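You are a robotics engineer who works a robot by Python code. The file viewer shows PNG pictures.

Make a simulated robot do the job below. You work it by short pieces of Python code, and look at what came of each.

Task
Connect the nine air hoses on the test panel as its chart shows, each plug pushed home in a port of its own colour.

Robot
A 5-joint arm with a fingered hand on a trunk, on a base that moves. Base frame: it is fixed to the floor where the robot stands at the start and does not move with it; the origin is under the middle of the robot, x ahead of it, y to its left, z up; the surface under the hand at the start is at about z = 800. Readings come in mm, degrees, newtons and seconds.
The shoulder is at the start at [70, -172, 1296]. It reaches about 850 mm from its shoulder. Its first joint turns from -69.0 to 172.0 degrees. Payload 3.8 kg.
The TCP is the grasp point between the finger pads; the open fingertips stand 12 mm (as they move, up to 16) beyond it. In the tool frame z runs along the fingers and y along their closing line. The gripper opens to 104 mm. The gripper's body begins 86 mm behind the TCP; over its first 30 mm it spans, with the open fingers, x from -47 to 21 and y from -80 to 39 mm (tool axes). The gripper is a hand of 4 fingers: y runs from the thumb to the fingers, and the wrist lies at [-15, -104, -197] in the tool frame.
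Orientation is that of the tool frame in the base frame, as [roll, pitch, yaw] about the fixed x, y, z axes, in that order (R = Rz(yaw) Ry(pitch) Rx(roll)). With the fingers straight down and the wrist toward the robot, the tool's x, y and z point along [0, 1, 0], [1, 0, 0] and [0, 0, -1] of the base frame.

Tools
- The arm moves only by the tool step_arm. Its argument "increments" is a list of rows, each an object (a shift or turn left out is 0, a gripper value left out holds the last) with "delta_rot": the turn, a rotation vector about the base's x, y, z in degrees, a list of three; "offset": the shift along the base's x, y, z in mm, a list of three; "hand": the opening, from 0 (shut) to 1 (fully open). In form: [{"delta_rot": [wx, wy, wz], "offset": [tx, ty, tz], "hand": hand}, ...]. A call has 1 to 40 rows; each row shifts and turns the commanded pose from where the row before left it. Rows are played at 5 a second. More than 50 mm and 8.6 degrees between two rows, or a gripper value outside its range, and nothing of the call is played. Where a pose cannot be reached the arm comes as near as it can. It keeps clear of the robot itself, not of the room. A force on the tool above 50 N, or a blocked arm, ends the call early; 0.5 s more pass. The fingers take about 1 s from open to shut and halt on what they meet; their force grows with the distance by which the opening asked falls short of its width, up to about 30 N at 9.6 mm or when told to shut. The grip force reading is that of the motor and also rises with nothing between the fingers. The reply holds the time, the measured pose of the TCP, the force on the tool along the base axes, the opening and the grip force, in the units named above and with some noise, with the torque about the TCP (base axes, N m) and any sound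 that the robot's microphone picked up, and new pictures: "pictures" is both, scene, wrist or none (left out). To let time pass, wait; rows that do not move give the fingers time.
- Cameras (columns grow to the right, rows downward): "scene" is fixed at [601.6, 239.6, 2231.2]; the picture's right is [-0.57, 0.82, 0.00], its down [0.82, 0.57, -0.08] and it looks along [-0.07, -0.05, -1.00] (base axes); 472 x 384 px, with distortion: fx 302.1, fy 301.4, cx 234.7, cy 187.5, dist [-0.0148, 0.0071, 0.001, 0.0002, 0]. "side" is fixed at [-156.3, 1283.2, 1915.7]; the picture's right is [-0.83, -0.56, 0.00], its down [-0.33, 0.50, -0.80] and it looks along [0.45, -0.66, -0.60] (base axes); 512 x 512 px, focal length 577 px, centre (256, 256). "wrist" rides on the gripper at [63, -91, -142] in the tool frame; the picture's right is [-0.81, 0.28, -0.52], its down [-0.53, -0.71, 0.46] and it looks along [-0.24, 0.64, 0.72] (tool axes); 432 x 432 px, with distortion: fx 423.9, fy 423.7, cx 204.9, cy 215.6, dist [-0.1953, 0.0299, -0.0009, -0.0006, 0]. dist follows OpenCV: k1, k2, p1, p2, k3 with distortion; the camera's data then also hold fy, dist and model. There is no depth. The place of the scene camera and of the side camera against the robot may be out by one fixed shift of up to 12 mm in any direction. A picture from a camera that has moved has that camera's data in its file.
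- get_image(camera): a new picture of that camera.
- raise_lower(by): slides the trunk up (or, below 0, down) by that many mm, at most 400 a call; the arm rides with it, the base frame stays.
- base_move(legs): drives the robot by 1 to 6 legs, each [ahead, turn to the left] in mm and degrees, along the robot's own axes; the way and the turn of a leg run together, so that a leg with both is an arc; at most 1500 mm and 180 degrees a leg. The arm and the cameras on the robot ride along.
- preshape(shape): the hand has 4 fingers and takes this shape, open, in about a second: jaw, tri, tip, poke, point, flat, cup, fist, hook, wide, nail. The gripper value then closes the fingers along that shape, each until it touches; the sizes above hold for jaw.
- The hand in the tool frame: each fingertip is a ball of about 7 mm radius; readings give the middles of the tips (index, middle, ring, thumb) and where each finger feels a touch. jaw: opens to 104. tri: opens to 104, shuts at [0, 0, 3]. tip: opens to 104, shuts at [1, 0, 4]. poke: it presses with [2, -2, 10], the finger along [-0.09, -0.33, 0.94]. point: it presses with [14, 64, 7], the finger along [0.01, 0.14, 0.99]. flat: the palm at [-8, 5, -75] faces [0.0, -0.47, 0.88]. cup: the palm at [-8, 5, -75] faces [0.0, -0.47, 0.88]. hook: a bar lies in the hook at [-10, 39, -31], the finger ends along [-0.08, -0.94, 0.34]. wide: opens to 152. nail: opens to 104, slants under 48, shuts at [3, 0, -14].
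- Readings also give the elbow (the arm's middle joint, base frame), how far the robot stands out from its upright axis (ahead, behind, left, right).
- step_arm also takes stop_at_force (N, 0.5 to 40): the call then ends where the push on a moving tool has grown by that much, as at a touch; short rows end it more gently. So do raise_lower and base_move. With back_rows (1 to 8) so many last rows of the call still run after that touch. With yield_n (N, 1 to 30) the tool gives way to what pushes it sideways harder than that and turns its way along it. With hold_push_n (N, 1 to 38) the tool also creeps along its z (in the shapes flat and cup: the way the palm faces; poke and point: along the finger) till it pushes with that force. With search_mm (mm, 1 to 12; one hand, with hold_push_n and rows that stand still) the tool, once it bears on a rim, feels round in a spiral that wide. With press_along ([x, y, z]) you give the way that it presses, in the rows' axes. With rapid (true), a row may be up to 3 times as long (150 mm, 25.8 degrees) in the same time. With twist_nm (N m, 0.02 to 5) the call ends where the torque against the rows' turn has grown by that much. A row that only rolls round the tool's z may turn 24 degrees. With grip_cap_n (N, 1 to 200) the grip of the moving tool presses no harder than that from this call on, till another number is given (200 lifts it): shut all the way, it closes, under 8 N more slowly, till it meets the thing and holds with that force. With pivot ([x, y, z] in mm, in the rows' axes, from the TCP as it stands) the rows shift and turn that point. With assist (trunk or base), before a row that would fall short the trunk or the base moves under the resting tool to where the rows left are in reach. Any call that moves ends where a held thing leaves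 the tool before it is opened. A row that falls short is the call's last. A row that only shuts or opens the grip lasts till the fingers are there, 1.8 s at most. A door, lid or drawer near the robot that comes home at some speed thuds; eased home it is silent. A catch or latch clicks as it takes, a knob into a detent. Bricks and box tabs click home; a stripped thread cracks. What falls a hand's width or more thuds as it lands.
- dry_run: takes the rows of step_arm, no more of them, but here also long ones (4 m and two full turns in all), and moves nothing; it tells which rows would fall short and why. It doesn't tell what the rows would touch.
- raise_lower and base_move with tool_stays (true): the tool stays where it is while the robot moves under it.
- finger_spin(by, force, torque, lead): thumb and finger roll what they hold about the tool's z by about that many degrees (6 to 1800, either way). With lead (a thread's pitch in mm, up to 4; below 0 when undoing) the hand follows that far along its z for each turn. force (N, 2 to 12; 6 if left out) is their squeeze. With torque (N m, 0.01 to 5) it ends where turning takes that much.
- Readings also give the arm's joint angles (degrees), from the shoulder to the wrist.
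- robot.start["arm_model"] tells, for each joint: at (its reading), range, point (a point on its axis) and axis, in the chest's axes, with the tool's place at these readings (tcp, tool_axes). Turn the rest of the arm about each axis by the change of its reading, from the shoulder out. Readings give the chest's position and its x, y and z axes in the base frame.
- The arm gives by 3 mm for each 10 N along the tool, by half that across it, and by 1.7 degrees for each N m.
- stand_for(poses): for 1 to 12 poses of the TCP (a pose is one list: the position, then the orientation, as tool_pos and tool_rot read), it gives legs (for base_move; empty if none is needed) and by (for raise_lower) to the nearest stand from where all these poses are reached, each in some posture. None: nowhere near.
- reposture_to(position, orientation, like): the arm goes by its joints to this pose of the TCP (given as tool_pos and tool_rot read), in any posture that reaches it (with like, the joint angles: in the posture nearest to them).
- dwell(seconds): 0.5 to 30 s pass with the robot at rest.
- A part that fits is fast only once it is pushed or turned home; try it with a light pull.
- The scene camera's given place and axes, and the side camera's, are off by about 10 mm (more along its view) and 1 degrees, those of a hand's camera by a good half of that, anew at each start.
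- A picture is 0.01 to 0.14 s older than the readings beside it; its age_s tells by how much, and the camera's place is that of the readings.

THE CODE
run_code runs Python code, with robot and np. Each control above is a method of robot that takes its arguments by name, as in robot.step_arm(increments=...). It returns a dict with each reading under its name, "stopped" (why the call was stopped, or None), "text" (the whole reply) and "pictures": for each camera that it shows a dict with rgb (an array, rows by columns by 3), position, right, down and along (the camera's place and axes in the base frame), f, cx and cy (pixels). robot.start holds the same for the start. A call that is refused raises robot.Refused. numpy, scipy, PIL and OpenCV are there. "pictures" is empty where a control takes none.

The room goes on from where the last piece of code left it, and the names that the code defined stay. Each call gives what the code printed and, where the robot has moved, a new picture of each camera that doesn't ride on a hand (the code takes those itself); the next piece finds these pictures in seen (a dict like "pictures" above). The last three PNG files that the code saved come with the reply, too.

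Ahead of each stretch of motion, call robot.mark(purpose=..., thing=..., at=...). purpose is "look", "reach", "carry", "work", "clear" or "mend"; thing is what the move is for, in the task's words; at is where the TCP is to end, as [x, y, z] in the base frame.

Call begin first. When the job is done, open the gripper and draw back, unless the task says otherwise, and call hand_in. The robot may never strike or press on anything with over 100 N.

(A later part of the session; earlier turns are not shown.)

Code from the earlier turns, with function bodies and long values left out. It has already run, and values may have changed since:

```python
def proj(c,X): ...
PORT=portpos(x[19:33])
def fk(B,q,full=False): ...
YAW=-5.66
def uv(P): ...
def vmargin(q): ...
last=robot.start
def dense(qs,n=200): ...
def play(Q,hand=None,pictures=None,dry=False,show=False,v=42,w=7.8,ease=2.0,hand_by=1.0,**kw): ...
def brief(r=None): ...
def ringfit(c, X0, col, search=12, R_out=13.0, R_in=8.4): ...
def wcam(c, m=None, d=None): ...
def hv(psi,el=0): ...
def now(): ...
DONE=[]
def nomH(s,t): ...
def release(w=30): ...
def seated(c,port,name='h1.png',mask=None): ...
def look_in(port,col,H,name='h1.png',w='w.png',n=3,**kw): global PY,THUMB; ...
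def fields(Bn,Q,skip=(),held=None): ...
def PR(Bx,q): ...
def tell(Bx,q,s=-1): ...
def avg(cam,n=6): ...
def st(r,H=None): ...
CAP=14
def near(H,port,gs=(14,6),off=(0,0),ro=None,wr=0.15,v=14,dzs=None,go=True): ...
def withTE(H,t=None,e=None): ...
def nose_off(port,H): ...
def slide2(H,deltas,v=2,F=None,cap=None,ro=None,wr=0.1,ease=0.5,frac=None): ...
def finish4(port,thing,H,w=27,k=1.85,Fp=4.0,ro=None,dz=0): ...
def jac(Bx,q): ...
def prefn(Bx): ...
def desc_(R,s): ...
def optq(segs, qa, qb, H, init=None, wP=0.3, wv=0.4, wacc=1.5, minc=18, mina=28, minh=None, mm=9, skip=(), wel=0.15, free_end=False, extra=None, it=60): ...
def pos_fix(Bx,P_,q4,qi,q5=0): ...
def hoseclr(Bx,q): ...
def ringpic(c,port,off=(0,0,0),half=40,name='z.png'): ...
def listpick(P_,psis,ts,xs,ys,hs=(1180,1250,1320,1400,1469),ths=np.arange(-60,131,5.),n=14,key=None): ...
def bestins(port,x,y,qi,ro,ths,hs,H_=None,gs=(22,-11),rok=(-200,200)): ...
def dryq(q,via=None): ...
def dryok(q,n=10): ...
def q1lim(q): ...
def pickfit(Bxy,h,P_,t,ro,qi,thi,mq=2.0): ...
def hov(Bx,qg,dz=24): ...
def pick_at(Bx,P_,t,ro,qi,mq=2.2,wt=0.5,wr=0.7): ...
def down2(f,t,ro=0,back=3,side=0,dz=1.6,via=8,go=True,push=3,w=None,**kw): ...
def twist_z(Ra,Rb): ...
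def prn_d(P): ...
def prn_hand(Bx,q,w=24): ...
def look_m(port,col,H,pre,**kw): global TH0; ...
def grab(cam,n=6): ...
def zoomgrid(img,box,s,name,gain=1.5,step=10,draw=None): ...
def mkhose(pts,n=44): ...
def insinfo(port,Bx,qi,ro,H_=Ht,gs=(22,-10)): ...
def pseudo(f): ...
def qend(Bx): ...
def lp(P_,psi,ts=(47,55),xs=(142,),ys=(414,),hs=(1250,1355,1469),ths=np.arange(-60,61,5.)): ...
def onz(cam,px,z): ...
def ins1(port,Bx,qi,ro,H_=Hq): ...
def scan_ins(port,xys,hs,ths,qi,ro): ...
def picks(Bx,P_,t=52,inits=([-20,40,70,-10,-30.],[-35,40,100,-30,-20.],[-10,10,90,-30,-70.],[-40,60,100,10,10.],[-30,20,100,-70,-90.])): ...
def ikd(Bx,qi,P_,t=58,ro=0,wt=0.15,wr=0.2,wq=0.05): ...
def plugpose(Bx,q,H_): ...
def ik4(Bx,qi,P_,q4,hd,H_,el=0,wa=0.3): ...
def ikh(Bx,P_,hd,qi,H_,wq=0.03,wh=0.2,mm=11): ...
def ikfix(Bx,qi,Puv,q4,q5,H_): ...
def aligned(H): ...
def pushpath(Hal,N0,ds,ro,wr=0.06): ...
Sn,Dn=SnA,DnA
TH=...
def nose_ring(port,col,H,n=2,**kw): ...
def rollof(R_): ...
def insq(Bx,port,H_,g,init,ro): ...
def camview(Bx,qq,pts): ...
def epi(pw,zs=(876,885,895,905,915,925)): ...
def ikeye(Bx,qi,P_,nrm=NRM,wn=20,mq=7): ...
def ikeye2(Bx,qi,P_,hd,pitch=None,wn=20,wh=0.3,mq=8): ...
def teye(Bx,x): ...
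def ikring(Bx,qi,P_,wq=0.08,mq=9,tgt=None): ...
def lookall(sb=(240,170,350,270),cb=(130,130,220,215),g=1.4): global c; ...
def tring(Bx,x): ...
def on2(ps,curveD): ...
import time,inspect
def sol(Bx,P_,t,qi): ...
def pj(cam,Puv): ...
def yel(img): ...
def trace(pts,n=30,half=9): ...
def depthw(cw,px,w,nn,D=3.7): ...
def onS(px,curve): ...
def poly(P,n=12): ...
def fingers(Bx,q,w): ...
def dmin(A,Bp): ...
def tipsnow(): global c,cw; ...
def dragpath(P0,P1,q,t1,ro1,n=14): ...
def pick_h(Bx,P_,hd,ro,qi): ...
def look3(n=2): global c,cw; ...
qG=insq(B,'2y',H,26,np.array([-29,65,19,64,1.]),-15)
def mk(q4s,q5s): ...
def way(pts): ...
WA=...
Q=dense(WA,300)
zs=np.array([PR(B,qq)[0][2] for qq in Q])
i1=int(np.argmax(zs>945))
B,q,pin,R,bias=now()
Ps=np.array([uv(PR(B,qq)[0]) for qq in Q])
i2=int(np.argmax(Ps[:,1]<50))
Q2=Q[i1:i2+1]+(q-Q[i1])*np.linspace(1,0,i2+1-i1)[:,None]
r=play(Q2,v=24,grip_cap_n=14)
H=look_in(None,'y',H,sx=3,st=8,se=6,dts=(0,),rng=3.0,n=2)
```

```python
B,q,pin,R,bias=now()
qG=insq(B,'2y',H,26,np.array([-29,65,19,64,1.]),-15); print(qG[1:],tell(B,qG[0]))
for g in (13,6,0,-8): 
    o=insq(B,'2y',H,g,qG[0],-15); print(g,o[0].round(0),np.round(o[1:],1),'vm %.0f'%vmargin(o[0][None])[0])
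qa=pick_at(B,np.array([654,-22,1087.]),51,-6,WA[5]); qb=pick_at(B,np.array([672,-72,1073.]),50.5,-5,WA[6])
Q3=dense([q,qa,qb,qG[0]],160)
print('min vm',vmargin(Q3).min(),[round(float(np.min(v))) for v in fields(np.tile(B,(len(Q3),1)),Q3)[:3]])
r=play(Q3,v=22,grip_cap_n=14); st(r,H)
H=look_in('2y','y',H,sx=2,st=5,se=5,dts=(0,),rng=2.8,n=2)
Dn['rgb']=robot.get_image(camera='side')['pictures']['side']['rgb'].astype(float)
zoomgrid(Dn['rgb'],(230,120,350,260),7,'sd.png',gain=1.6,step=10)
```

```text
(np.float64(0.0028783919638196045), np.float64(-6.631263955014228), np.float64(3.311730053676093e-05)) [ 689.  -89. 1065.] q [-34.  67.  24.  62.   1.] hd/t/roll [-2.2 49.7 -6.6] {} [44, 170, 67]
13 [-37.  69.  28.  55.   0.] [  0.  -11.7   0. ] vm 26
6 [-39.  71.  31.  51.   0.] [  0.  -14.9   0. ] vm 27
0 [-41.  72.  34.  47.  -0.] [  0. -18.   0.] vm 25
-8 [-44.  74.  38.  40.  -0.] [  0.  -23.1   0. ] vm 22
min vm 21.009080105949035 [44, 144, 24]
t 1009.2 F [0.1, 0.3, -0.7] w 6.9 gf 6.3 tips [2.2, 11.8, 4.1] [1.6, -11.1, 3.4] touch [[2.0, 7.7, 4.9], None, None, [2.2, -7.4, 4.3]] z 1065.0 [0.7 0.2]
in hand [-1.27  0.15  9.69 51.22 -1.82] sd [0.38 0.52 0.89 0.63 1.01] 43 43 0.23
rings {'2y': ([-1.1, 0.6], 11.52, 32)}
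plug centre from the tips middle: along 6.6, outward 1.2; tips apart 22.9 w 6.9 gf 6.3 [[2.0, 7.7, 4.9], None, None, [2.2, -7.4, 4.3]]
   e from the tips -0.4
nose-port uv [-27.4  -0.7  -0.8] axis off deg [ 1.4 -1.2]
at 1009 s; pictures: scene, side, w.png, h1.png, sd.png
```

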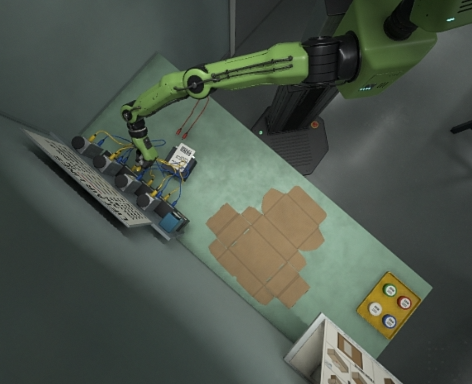

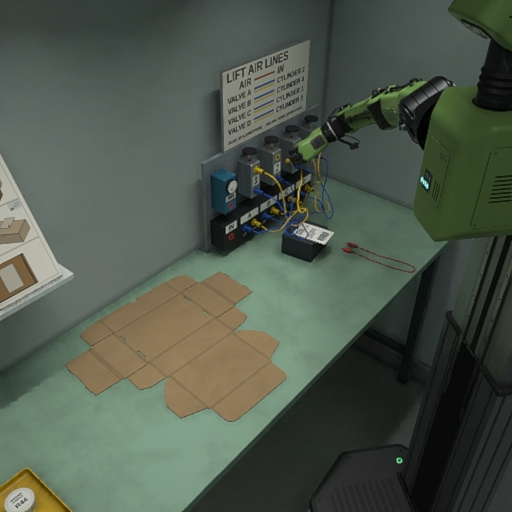

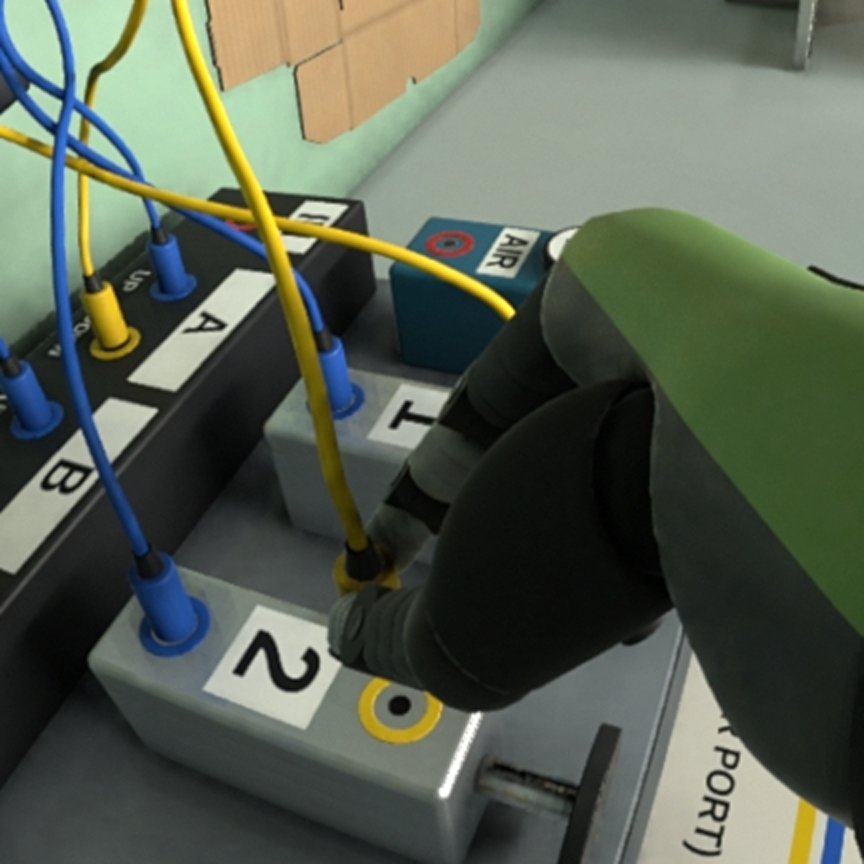

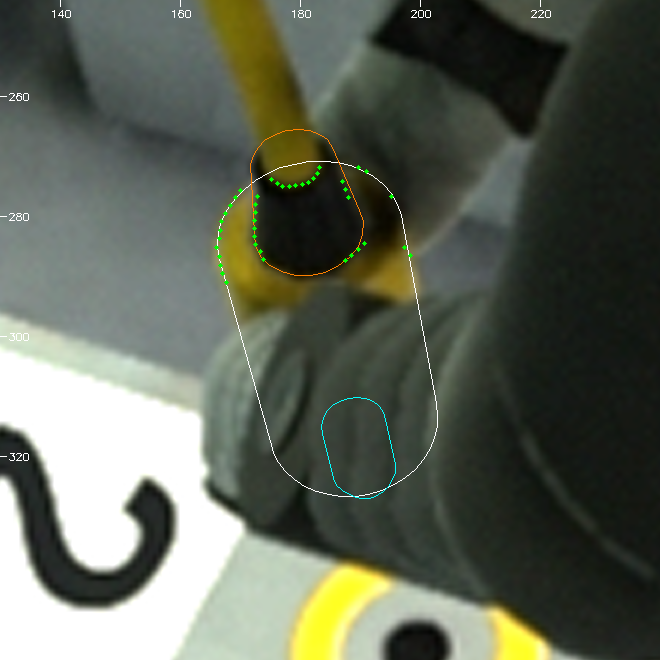

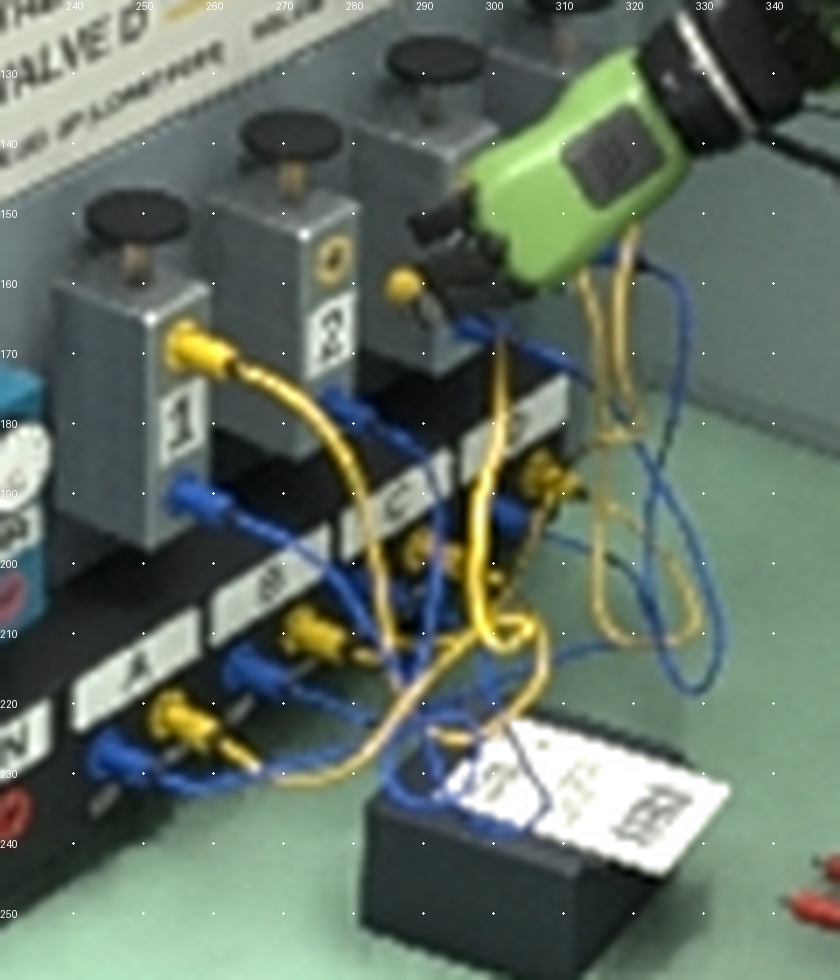

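```python
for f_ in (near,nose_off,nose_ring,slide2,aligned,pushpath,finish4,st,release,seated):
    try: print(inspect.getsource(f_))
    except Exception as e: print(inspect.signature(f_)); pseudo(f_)
```

```text
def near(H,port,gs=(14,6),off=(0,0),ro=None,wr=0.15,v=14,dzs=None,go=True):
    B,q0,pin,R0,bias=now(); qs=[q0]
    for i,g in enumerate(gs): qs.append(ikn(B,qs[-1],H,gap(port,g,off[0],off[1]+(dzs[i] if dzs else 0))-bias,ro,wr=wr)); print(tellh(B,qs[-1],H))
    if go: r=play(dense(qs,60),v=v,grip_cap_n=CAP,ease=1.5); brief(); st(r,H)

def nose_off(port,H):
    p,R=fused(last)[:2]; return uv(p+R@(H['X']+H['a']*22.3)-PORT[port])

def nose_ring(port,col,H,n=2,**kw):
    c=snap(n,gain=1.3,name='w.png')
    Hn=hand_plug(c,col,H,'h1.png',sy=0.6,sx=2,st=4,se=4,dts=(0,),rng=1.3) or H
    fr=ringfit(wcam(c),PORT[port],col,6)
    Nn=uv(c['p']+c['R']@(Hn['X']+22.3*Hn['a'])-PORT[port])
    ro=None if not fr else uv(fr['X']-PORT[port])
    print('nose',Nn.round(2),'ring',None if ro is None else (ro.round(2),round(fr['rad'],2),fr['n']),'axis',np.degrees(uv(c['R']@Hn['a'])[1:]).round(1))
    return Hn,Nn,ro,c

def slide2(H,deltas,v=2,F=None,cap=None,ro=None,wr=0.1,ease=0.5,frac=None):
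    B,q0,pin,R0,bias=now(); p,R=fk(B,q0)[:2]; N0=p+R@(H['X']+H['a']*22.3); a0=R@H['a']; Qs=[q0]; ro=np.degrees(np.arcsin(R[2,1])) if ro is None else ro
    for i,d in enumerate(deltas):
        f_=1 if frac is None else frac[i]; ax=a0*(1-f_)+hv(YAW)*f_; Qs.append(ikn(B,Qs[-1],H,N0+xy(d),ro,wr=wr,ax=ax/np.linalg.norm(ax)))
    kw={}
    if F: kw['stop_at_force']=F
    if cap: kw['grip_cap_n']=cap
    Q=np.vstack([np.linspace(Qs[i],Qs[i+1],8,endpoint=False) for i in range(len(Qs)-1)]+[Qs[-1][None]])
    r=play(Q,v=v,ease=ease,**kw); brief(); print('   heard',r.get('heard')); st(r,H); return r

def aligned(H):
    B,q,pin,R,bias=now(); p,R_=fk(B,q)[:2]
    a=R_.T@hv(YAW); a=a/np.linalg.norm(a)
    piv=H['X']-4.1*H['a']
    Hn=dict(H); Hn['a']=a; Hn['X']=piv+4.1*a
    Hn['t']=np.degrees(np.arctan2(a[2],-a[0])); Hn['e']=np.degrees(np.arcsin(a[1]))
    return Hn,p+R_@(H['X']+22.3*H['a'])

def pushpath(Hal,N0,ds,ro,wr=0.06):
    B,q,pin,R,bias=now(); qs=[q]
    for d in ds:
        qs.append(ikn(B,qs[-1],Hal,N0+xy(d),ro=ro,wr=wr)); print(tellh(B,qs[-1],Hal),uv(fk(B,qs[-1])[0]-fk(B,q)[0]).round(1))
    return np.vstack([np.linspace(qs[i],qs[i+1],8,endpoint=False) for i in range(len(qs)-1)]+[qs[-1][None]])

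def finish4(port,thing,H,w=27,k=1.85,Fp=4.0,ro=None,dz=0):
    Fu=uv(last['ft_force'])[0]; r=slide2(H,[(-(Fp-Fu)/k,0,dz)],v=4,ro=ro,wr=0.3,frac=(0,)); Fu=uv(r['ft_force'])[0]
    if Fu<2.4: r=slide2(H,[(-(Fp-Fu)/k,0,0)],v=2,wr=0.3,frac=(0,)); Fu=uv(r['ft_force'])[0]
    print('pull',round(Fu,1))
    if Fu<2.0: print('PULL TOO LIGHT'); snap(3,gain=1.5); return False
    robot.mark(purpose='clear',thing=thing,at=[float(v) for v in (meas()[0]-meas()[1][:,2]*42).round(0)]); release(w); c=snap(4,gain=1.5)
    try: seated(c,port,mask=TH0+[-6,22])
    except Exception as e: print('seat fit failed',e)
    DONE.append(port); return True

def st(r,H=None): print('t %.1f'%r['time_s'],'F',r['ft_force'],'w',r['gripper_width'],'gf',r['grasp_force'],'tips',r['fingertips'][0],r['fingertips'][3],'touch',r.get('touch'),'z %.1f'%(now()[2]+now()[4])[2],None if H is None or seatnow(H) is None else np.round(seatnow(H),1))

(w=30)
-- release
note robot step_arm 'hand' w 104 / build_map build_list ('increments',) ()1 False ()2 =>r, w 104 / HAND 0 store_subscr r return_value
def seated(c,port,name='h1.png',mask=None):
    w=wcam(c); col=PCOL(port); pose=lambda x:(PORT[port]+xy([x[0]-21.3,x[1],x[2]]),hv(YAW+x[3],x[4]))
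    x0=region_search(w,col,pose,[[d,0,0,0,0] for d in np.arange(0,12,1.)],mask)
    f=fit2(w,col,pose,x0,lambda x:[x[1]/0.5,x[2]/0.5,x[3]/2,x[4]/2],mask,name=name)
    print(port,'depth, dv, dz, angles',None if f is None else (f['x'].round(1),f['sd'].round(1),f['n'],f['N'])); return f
at 1009 s; pictures: none, as the robot has not moved
```

```python
for i in range(2):
    Hn,Nn,ro_,c=nose_ring('2y','y',H,n=4); print(Hn['X'].round(2),round(Hn['t'],1),round(Hn['e'],1))
print(nose_off('2y',H),CAP,last['time_s'])
fr=ringfit(wcam(c),PORT['2y'],'y',6)
cw=wcam(c); print(proj(cw,PORT['2y']).round(1),proj(cw,fr['X']).round(1))
zoomgrid(cw['rgb'],(160,320,240,390),12,'z.png',gain=1.3,step=10,draw=[([proj(cw,PORT['2y'])],'red'),([proj(cw,fr['X'])],'lime')])
```

```text
in hand [-1.12  0.16  8.93 50.94 -0.41] sd [0.39 0.51 0.9  0.53 1.01] 55 58 0.23
nose [-26.95  -0.06  -0.43] ring (array([-0.  , -1.09,  0.63]), np.float64(11.52), 32) axis [ 2.9 -1.1]
[-1.12  0.16  8.93] 50.9 -0.4
in hand [-1.31  0.18  9.25 50.64 -1.15] sd [0.37 0.51 0.88 0.54 0.95] 56 57 0.26
nose [-26.58  -0.3   -0.34] ring (array([ 0.  , -1.09,  0.63]), np.float64(11.52), 32) axis [ 2.2 -0.7]
[-1.31  0.18  9.25] 50.6 -1.2
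[-26.43  -0.69  -0.8 ] 14 1009.2
[199.3 350.1] [199.6 352.1]
at 1009 s; pictures: w.png, h1.png, z.png
```

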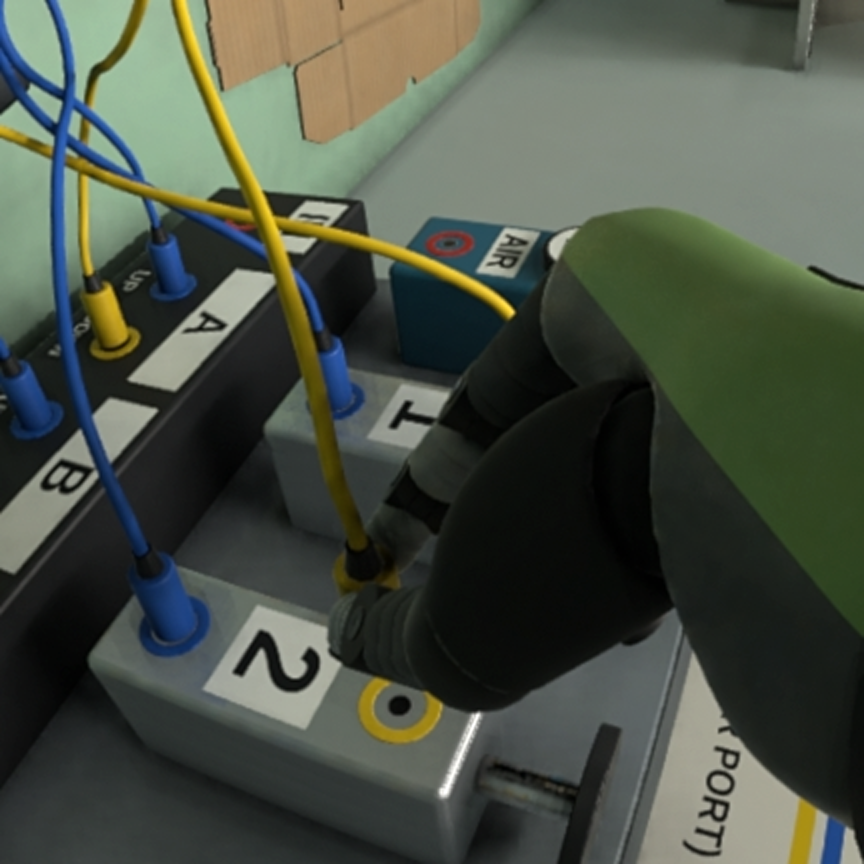

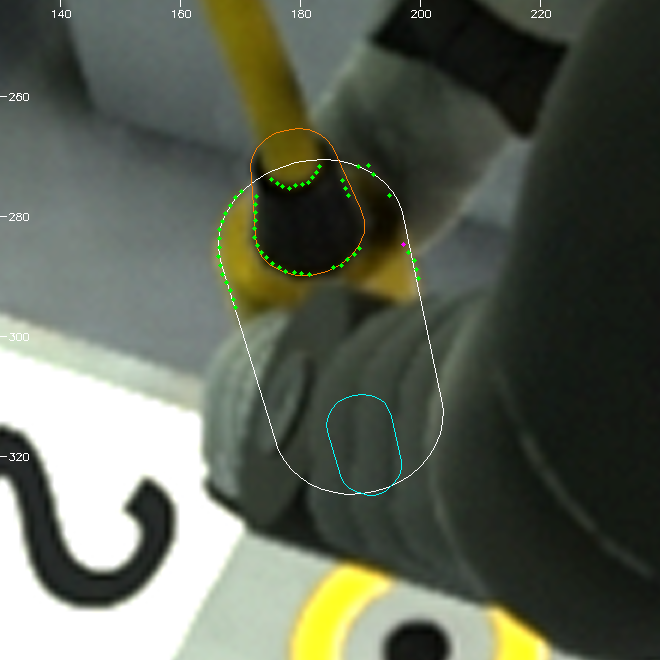

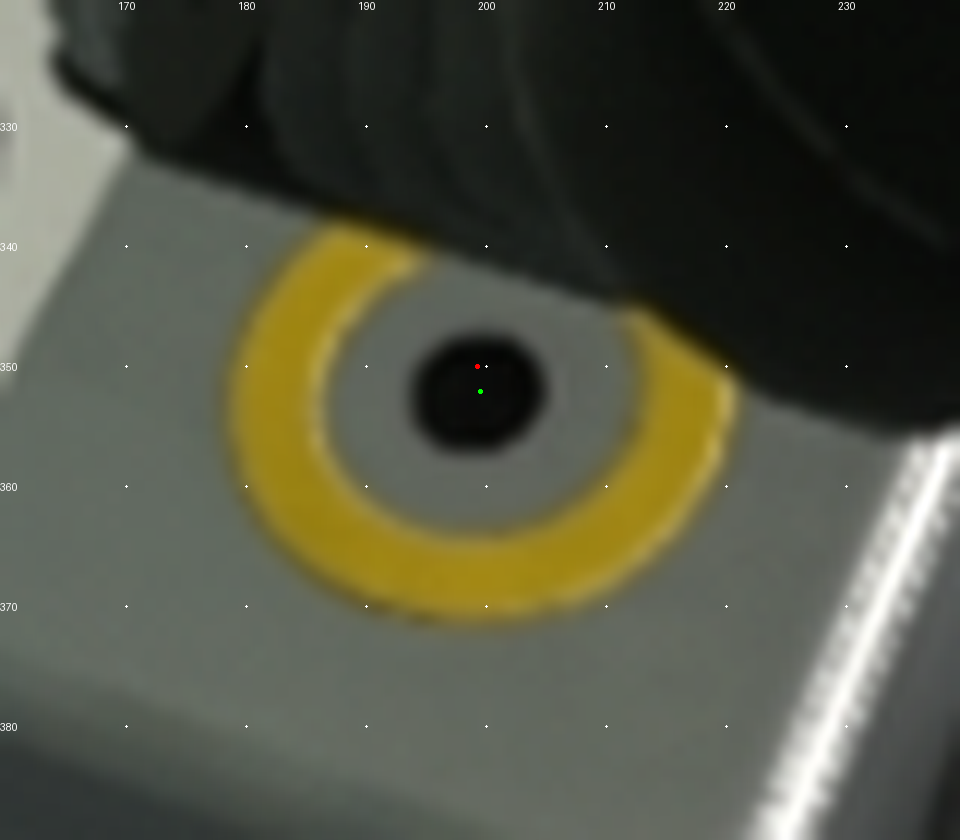

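```python
H=withTE(dict(Hn),50.8,-1.0); H['X']=np.array([-1.25,0.17,9.25])
robot.mark(purpose='work',thing=TH,at=[round(float(x)) for x in PORT['2y']-hv(YAW)*19])
near(H,'2y',(13,6),(-0.8,0.6),None,dzs=(0.3,0),wr=0.01)
Hn,Nn,ro_,c=nose_ring('2y','y',H,n=4); print(nose_off('2y',H))
```

```text
[ 707.  -90. 1063.] hd -0 el 0 roll -8 q [-33.  67.  25.  58.   1.] [14, 164, 67] {}
[ 714.  -90. 1063.] hd -0 el 0 roll -11 q [-35.  69.  28.  54.   1.] [7, 159, 65] {}
t 1010.5 tcp uv [ 707.1  -86.7 1067.8] B [  -1.5  265.9   43.9 1480. ] q [-35.1  68.7  27.9  53.8   1.3] F uv [ 0.9  0.2 -0.3] w 7.9 gf 6.3 bias [ 0.3  2.1 -0.3] [0.  0.  0.1] stopped None
t 1010.5 F [0.9, 0.1, -0.3] w 7.9 gf 6.3 tips [1.7, 10.5, 4.6] [2.2, -11.0, 3.0] touch [[1.6, 7.1, 3.6], None, None, [1.9, -5.9, 4.2]] z 1065.3 [-0.1  1.6]
in hand [-1.2   0.13  8.59 50.02 -4.09] sd [0.39 0.49 0.85 0.69 0.93] 69 69 0.19
nose [-6.8  -0.08  1.44] ring (array([-0.  ,  0.57,  1.01]), np.float64(11.86), 17) axis [-3.   1.1]
[-6.21  1.03  0.29]
at 1011 s; pictures: scene, side, w.png, h1.png
```

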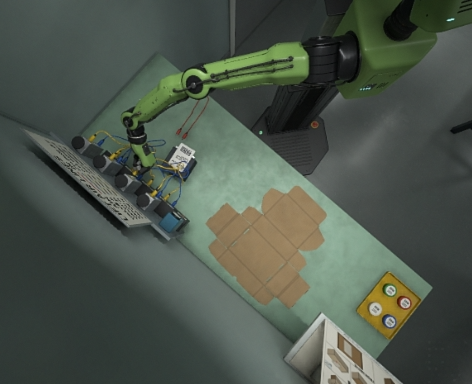

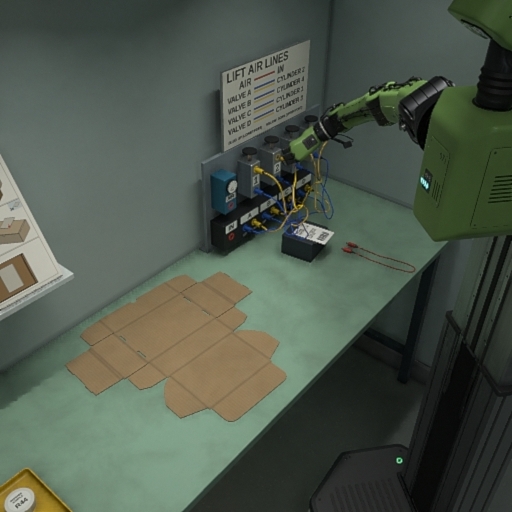

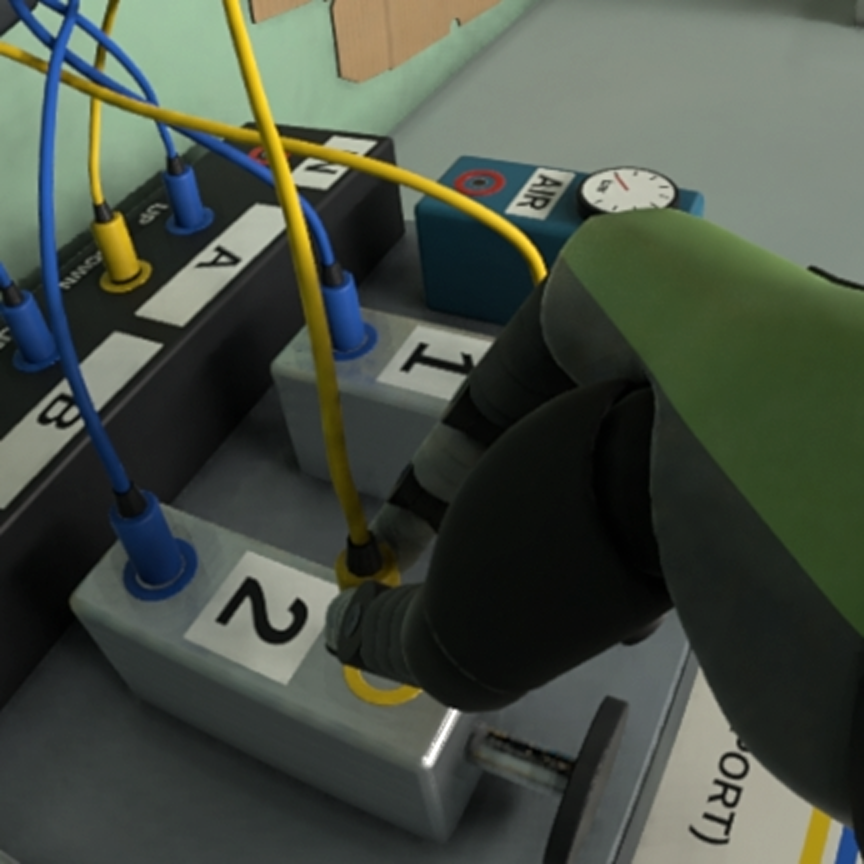

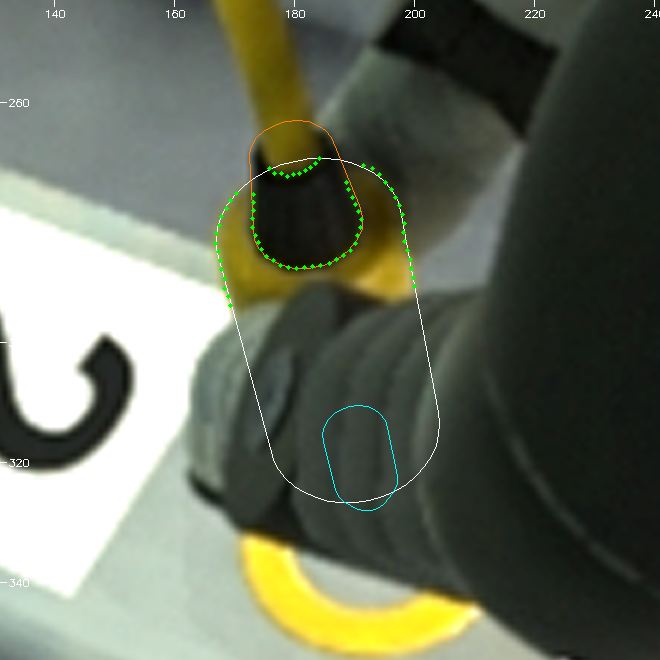

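```python
H=withTE(dict(Hn),50.3,-2.8); H['X']=np.array([-1.22,0.15,8.85])
d=nose_off('2y',H)-[0,0.45,0.95]; print(d)
r=slide2(H,[(-d[0]-3,-d[1],-d[2]+.2),(-d[0]+5,-d[1],-d[2]+.2)],v=3,F=5,cap=14,wr=0.01)
print(nose_off('2y',H))
Hn,Nn,ro_,c=nose_ring('2y','y',H,n=3)
```

```text
[-6.55 -0.05 -0.1 ]
t 1011.9 tcp uv [ 715.6  -87.8 1067.6] B [  -0.6  268.4   43.9 1480.7] q [-41.9  72.7  36.1  43.3  -0.3] F uv [-5.5  1.4 -0.4] w 8.6 gf 12.4 bias [-2.8 -1.1 -0.7] [ 0.  0. -0.] stopped None
   heard None
t 1011.9 F [-5.3, 1.9, -0.4] w 8.6 gf 12.4 tips [1.7, 10.5, 4.6] [2.2, -9.4, 1.5] touch [[1.2, 8.2, 3.9], None, None, [2.2, -6.2, 3.2]] z 1065.3 [0.1 2.7]
[2.93 0.67 0.56]
in hand [-0.69  0.34  7.87 49.74 -1.24] sd [0.38 0.49 0.86 0.5  0.99] 74 74 0.19
nose [2.08 1.31 1.31] ring None axis [ 1.7 -0. ]
at 1012 s; pictures: scene, side, w.png, h1.png
```

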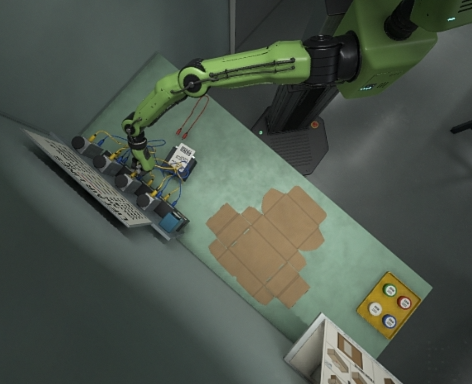

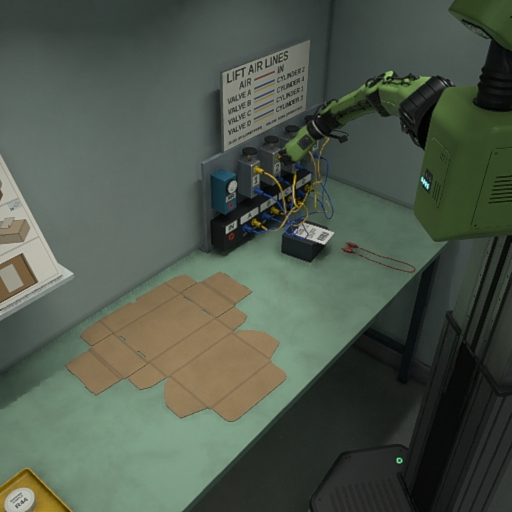

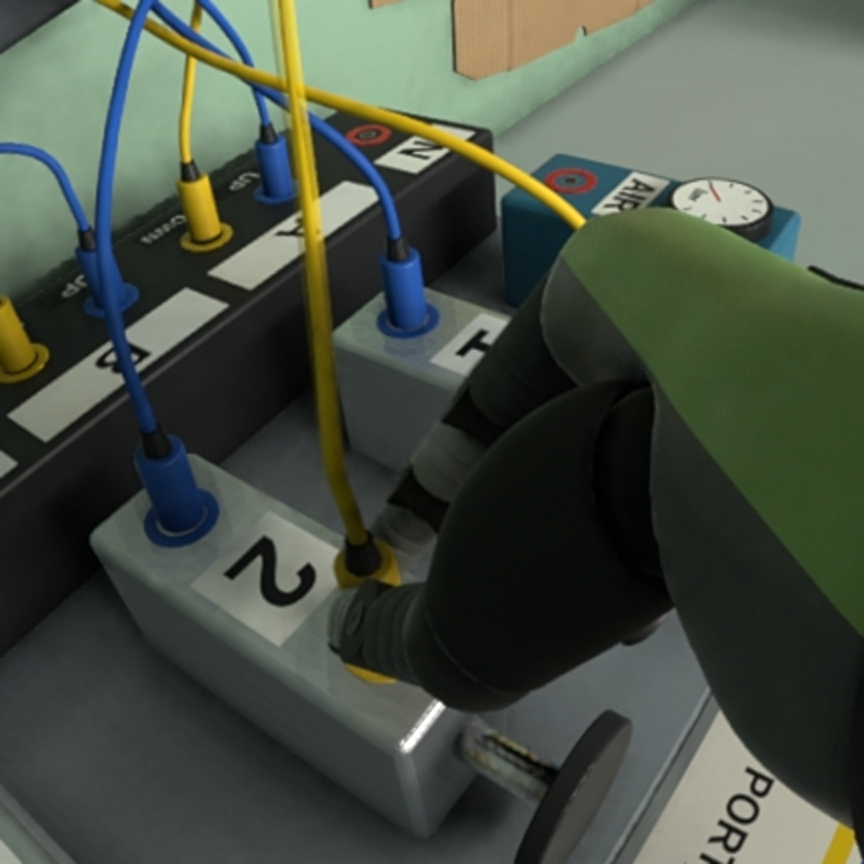

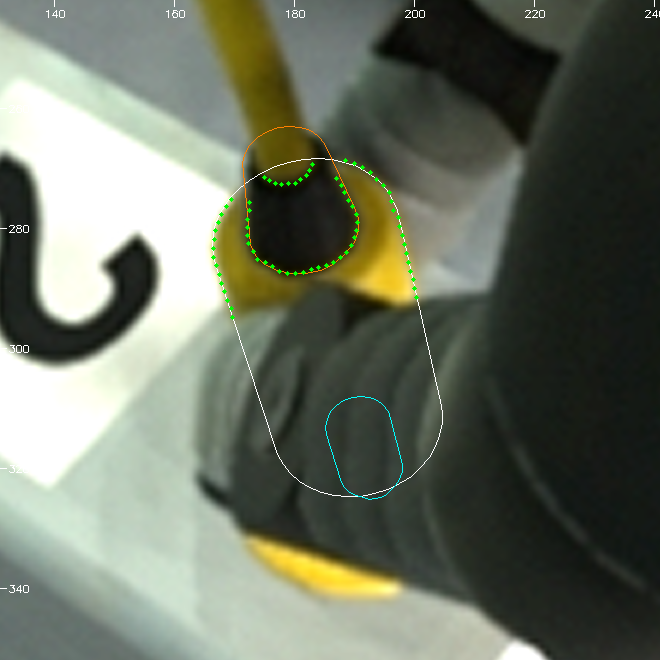

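```python
H=Hn
Hal,N0=aligned(H); ro=desc_(now()[3],-1)[2]
Qp=pushpath(Hal,N0,[(2,0,0),(7,0,.2),(12,0,.4)],ro,wr=0.02); print(vmargin(Qp).min())
r=play(Qp,v=2.4,ease=.5,stop_at_force=15,grip_cap_n=24); brief(); print('heard',r.get('heard')); st(r,H)
H=look_in('2y','y',H,sx=3,st=5,se=5,dts=(0,),rng=3.5,n=3)
```

```text
[ 727.  -87. 1064.] hd -0 el 0 roll -21 q [-43.  73.  37.  42.  -0.] [-6, 152, 59] {} [ 2.   0.9 -0. ]
[ 732.  -87. 1064.] hd -0 el 0 roll -25 q [-45.  75.  40.  37.  -0.] [-11, 149, 57] {'cyl2_hand': 28} [7.  1.2 0.1]
[ 737.  -87. 1064.] hd -0 el 0 roll -29 q [-48.  77.  44.  31.  -0.] [-16, 146, 54] {'cyl2_hand': 25, 'cap2_hand': 27} [12.   1.5  0.2]
18.336465654433354
t 1014.2 tcp uv [ 724.2  -87.1 1067.7] B [  -5.5  267.6   43.9 1480.2] q [-48.   76.7  43.7  31.7  -0.2] F uv [-11.3   0.7   1.4] w 7.6 gf 24.3 bias [ 1.3 -0.2  1.4] [ 0.1 -0.   0.1] stopped None
heard snap
t 1014.2 F [-11.2, 1.8, 1.4] w 7.6 gf 24.3 tips [1.7, 10.5, 4.6] [3.4, -8.6, 2.0] touch [[2.2, 8.2, 4.8], None, None, [3.5, -4.5, 3.4]] z 1064.9 [0.7 3.1]
in hand [ 0.19  1.29  8.25 47.99 -5.18] sd [0.38 0.53 0.89 0.72 0.89] 53 53 0.16
rings {'2b': ([0.3, -0.8], 11.58, 36)}
plug centre from the tips middle: along 5.2, outward 1.6; tips apart 19.4 w 7.6 gf 24.3 [[2.2, 8.2, 4.8], None, None, [3.5, -4.5, 3.4]]
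   e from the tips -9.1
nose-port uv [7.7 0.4 0.1] axis off deg [-0.8  2.8]
at 1014 s; pictures: scene, side, w.png, h1.png
```

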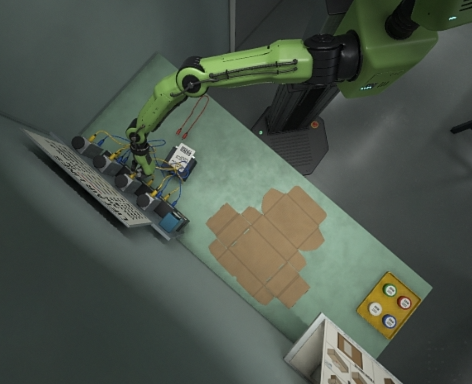

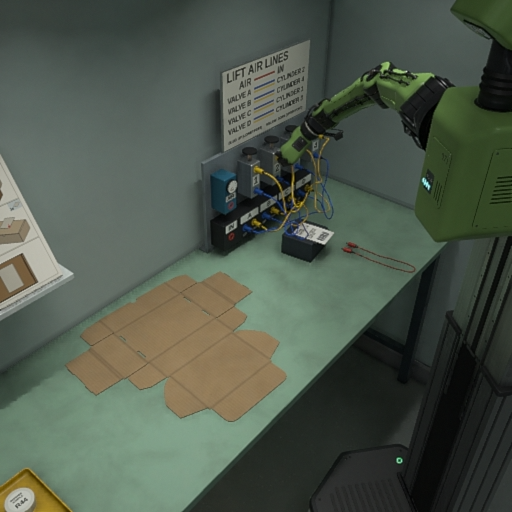

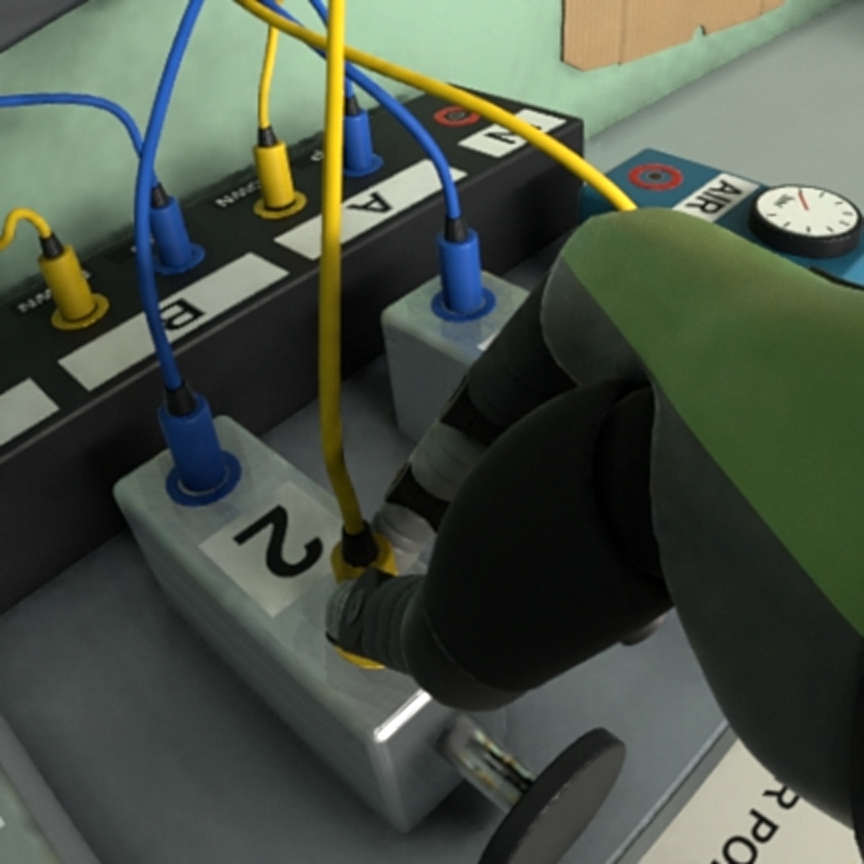

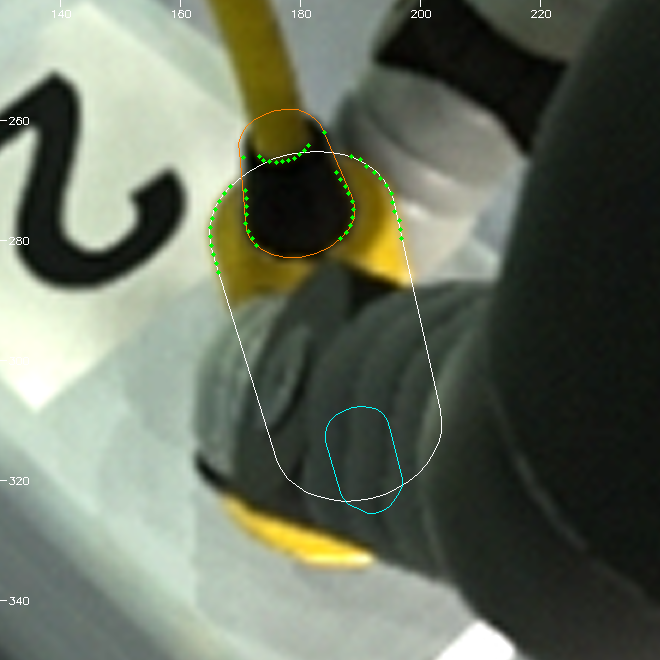

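```python
B,q,pin,R,bias=now()
# back along the push path by about 8.5 mm
Pb=np.array([uv(fk(B,qq)[0])[0] for qq in Qp]); ib=int(np.argmin(np.abs(Pb-(Pb[-1]-8.5))))
Qb=Qp[ib:][::-1]+(q-Qp[-1])
r=play(Qb,v=3.5,ease=.5); brief(); st(r,H); print(uv(r['ft_force']))
```

```text
t 1015.3 tcp uv [ 723.7  -86.9 1067.5] B [  -0.4  266.7   44.  1480.1] q [-43.2  73.8  37.8  40.5   0. ] F uv [ 1.7 -1.5 -0.7] w 7.2 gf 24.3 bias [ 0.2  0.6 -1.8] [-0.  0. -0.] stopped None
t 1015.3 F [1.5, -1.7, -0.7] w 7.2 gf 24.3 tips [1.7, 10.5, 4.6] [1.5, -9.0, 2.3] touch [[2.7, 7.5, 3.5], None, None, [0.6, -5.0, 2.7]] z 1065.6 [-0.2  1.6]
[ 1.66 -1.54 -0.7 ]
at 1015 s; pictures: scene, side
```

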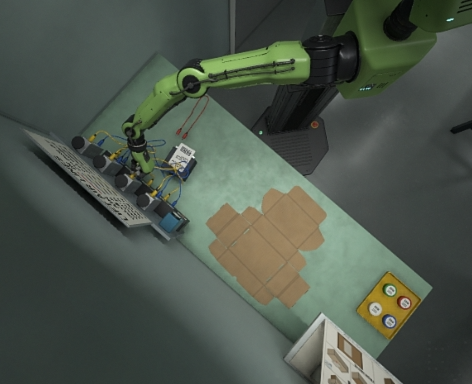

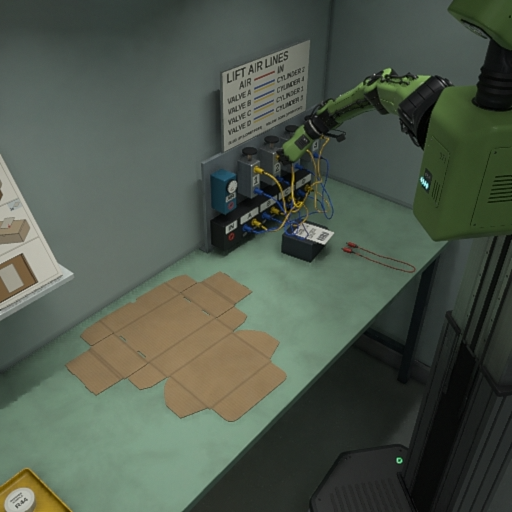

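```python
ok=finish4('2y',TH,H,Fp=5,dz=0); print(ok,DONE)
```

```text
t 1016.0 tcp uv [ 722.8  -88.  1066.5] B [   0.   265.5   43.9 1480.7] q [-43.1  73.6  37.4  41.5  -0.2] F uv [ 4.8 -2.1  0.6] w 6.5 gf 24.0 bias [ 0.9  0.6 -3. ] [-0.   0.1 -0. ] stopped None
   heard None
t 1016.0 F [4.6, -2.6, 0.6] w 6.5 gf 24.0 tips [1.7, 10.5, 4.6] [-0.8, -8.3, 1.6] touch [[2.3, 8.4, 3.1], None, None, [1.1, -5.9, 3.6]] z 1065.0 [1.1 0.6]
pull 4.8
2y depth, dv, dz, angles (array([ 9.9,  0.4,  0.5, -0.4,  0. ]), array([0.7, 0.3, 0.4, 0.5, 0.8]), 82, 84)
True ['Db', '3b', 'Dy', '4b', '3y', 'Bb', '1b', 'Cb', '1y', 'Cy', 'By', '4y', 'Ay', 'Ab', '2b', '2y']
at 1018 s; pictures: scene, side, w.png, h1.png
```

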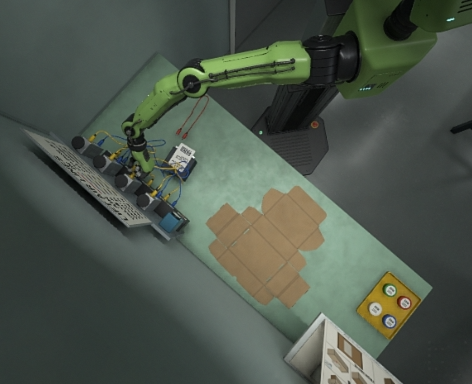

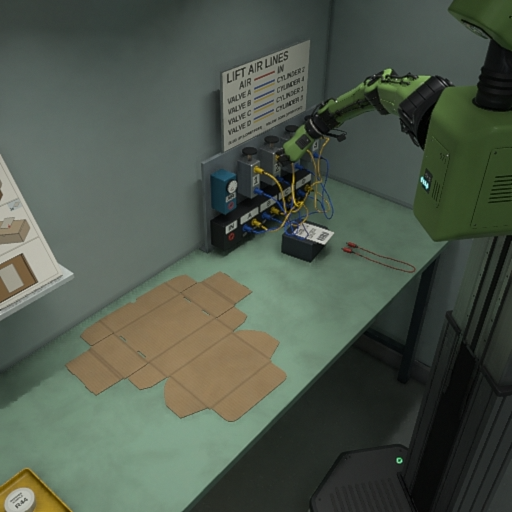

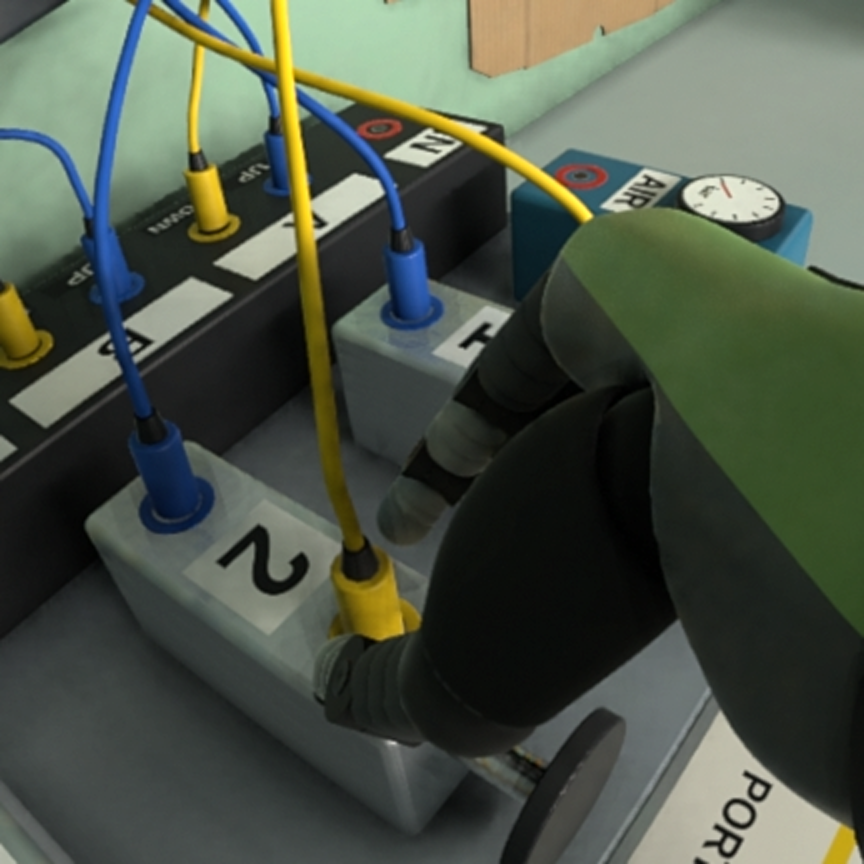

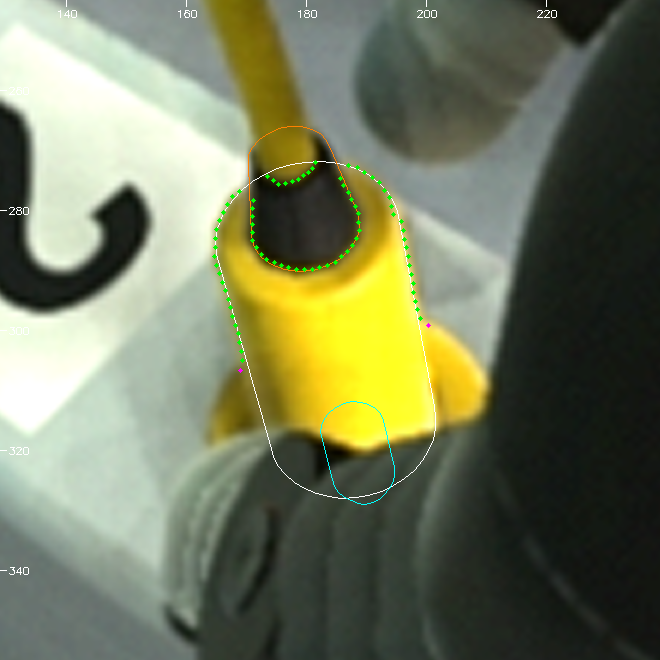

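```python
Sn['rgb']=avg('scene',6)['rgb']; Dn['rgb']=avg('side',6)['rgb']
zoomgrid(Sn['rgb'],(160,80,230,170),10,'sc.png',gain=1.6,step=10)
zoomgrid(Dn['rgb'],(300,215,430,290),7,'sd.png',gain=1.6,step=10)
B,q,pin,R,bias=now(); print(B,q,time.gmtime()[3:5])
Hs=nomH(-1,51); Hs['X']=np.array([-1.2,0.2,8.0]); print(Hs)
for th in (30,36,40,44,48):
    for h in (1330,1362,1400,1440,1480):
        Bx=np.array([B[0],B[1],th,h]); s='%d %d '%(th,h)
        for qq,d in picks(Bx,(464,-151),t=51): s+=' pick %s hd %.0f vm %.0f|'%(qq.round(0),d[0]-YAW,vmargin(qq[None])[0])
        print(s)
```

```text
[   0.1   266.8    43.94 1480.7 ] [-43.1  73.7  37.4  41.6  -0.1] (15, 26)
{'s': -1, 'X': array([-1.2,  0.2,  8. ]), 'a': array([-0.63,  0.  ,  0.78]), 't': np.float64(51.0), 'e': np.float64(0.0)}
30 1330  pick [-39.  53.  35.  68. -19.] hd 4 vm 27| pick [  3.  44.  49. -97.  62.] hd -156 vm 18|
30 1362  pick [-34.  48.  32.  64. -18.] hd -3 vm 30| pick [  4.  42.  44. -89.  63.] hd -154 vm 26|
30 1400  pick [-26.  43.  25.  60. -19.] hd -12 vm 23|
30 1440  pick [-14.  38.   9.  59. -20.] hd -24 vm 7|
30 1480 
36 1330  pick [-36.  49.  20.  79. -19.] hd 5 vm 18| pick [-31.  51.  80. -85.  66.] hd -119 vm 30|
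36 1362  pick [-30.  45.  14.  76. -19.] hd -3 vm 12| pick [-14.  45.  59. -87.  64.] hd -136 vm 28|
36 1400  pick [-24.  41.   9.  69. -17.] hd -12 vm 7|
36 1440 
36 1480 
40 1330  pick [-34.  47.   9.  85. -18.] hd 4 vm 7| pick [-43.  53.  84. -79.  73.] hd -111 vm 23|
40 1362  pick [-31.  44.   9.  77. -17.] hd -2 vm 7|
40 1400  pick [ -5.  42.  35. -76.  66.] hd -143 vm 33|
40 1440 
40 1480 
44 1330  pick [-51.  55.  86. -75.  79.] hd -106 vm 15|
44 1362  pick [-39.  48.  74. -75.  74.] hd -115 vm 27|
44 1400  pick [-23.  43.  53. -74.  70.] hd -127 vm 41|
44 1440  pick [ -7.  40.  27. -61.  68.] hd -135 vm 25|
44 1480 
48 1330 
48 1362  pick [-46.  49.  75. -72.  79.] hd -110 vm 20|
48 1400  pick [-32.  43.  58. -70.  74.] hd -120 vm 34|
48 1440  pick [-11.  39.  25. -59.  70.] hd -132 vm 23|
48 1480
at 1018 s; pictures: sc.png, sd.png
```

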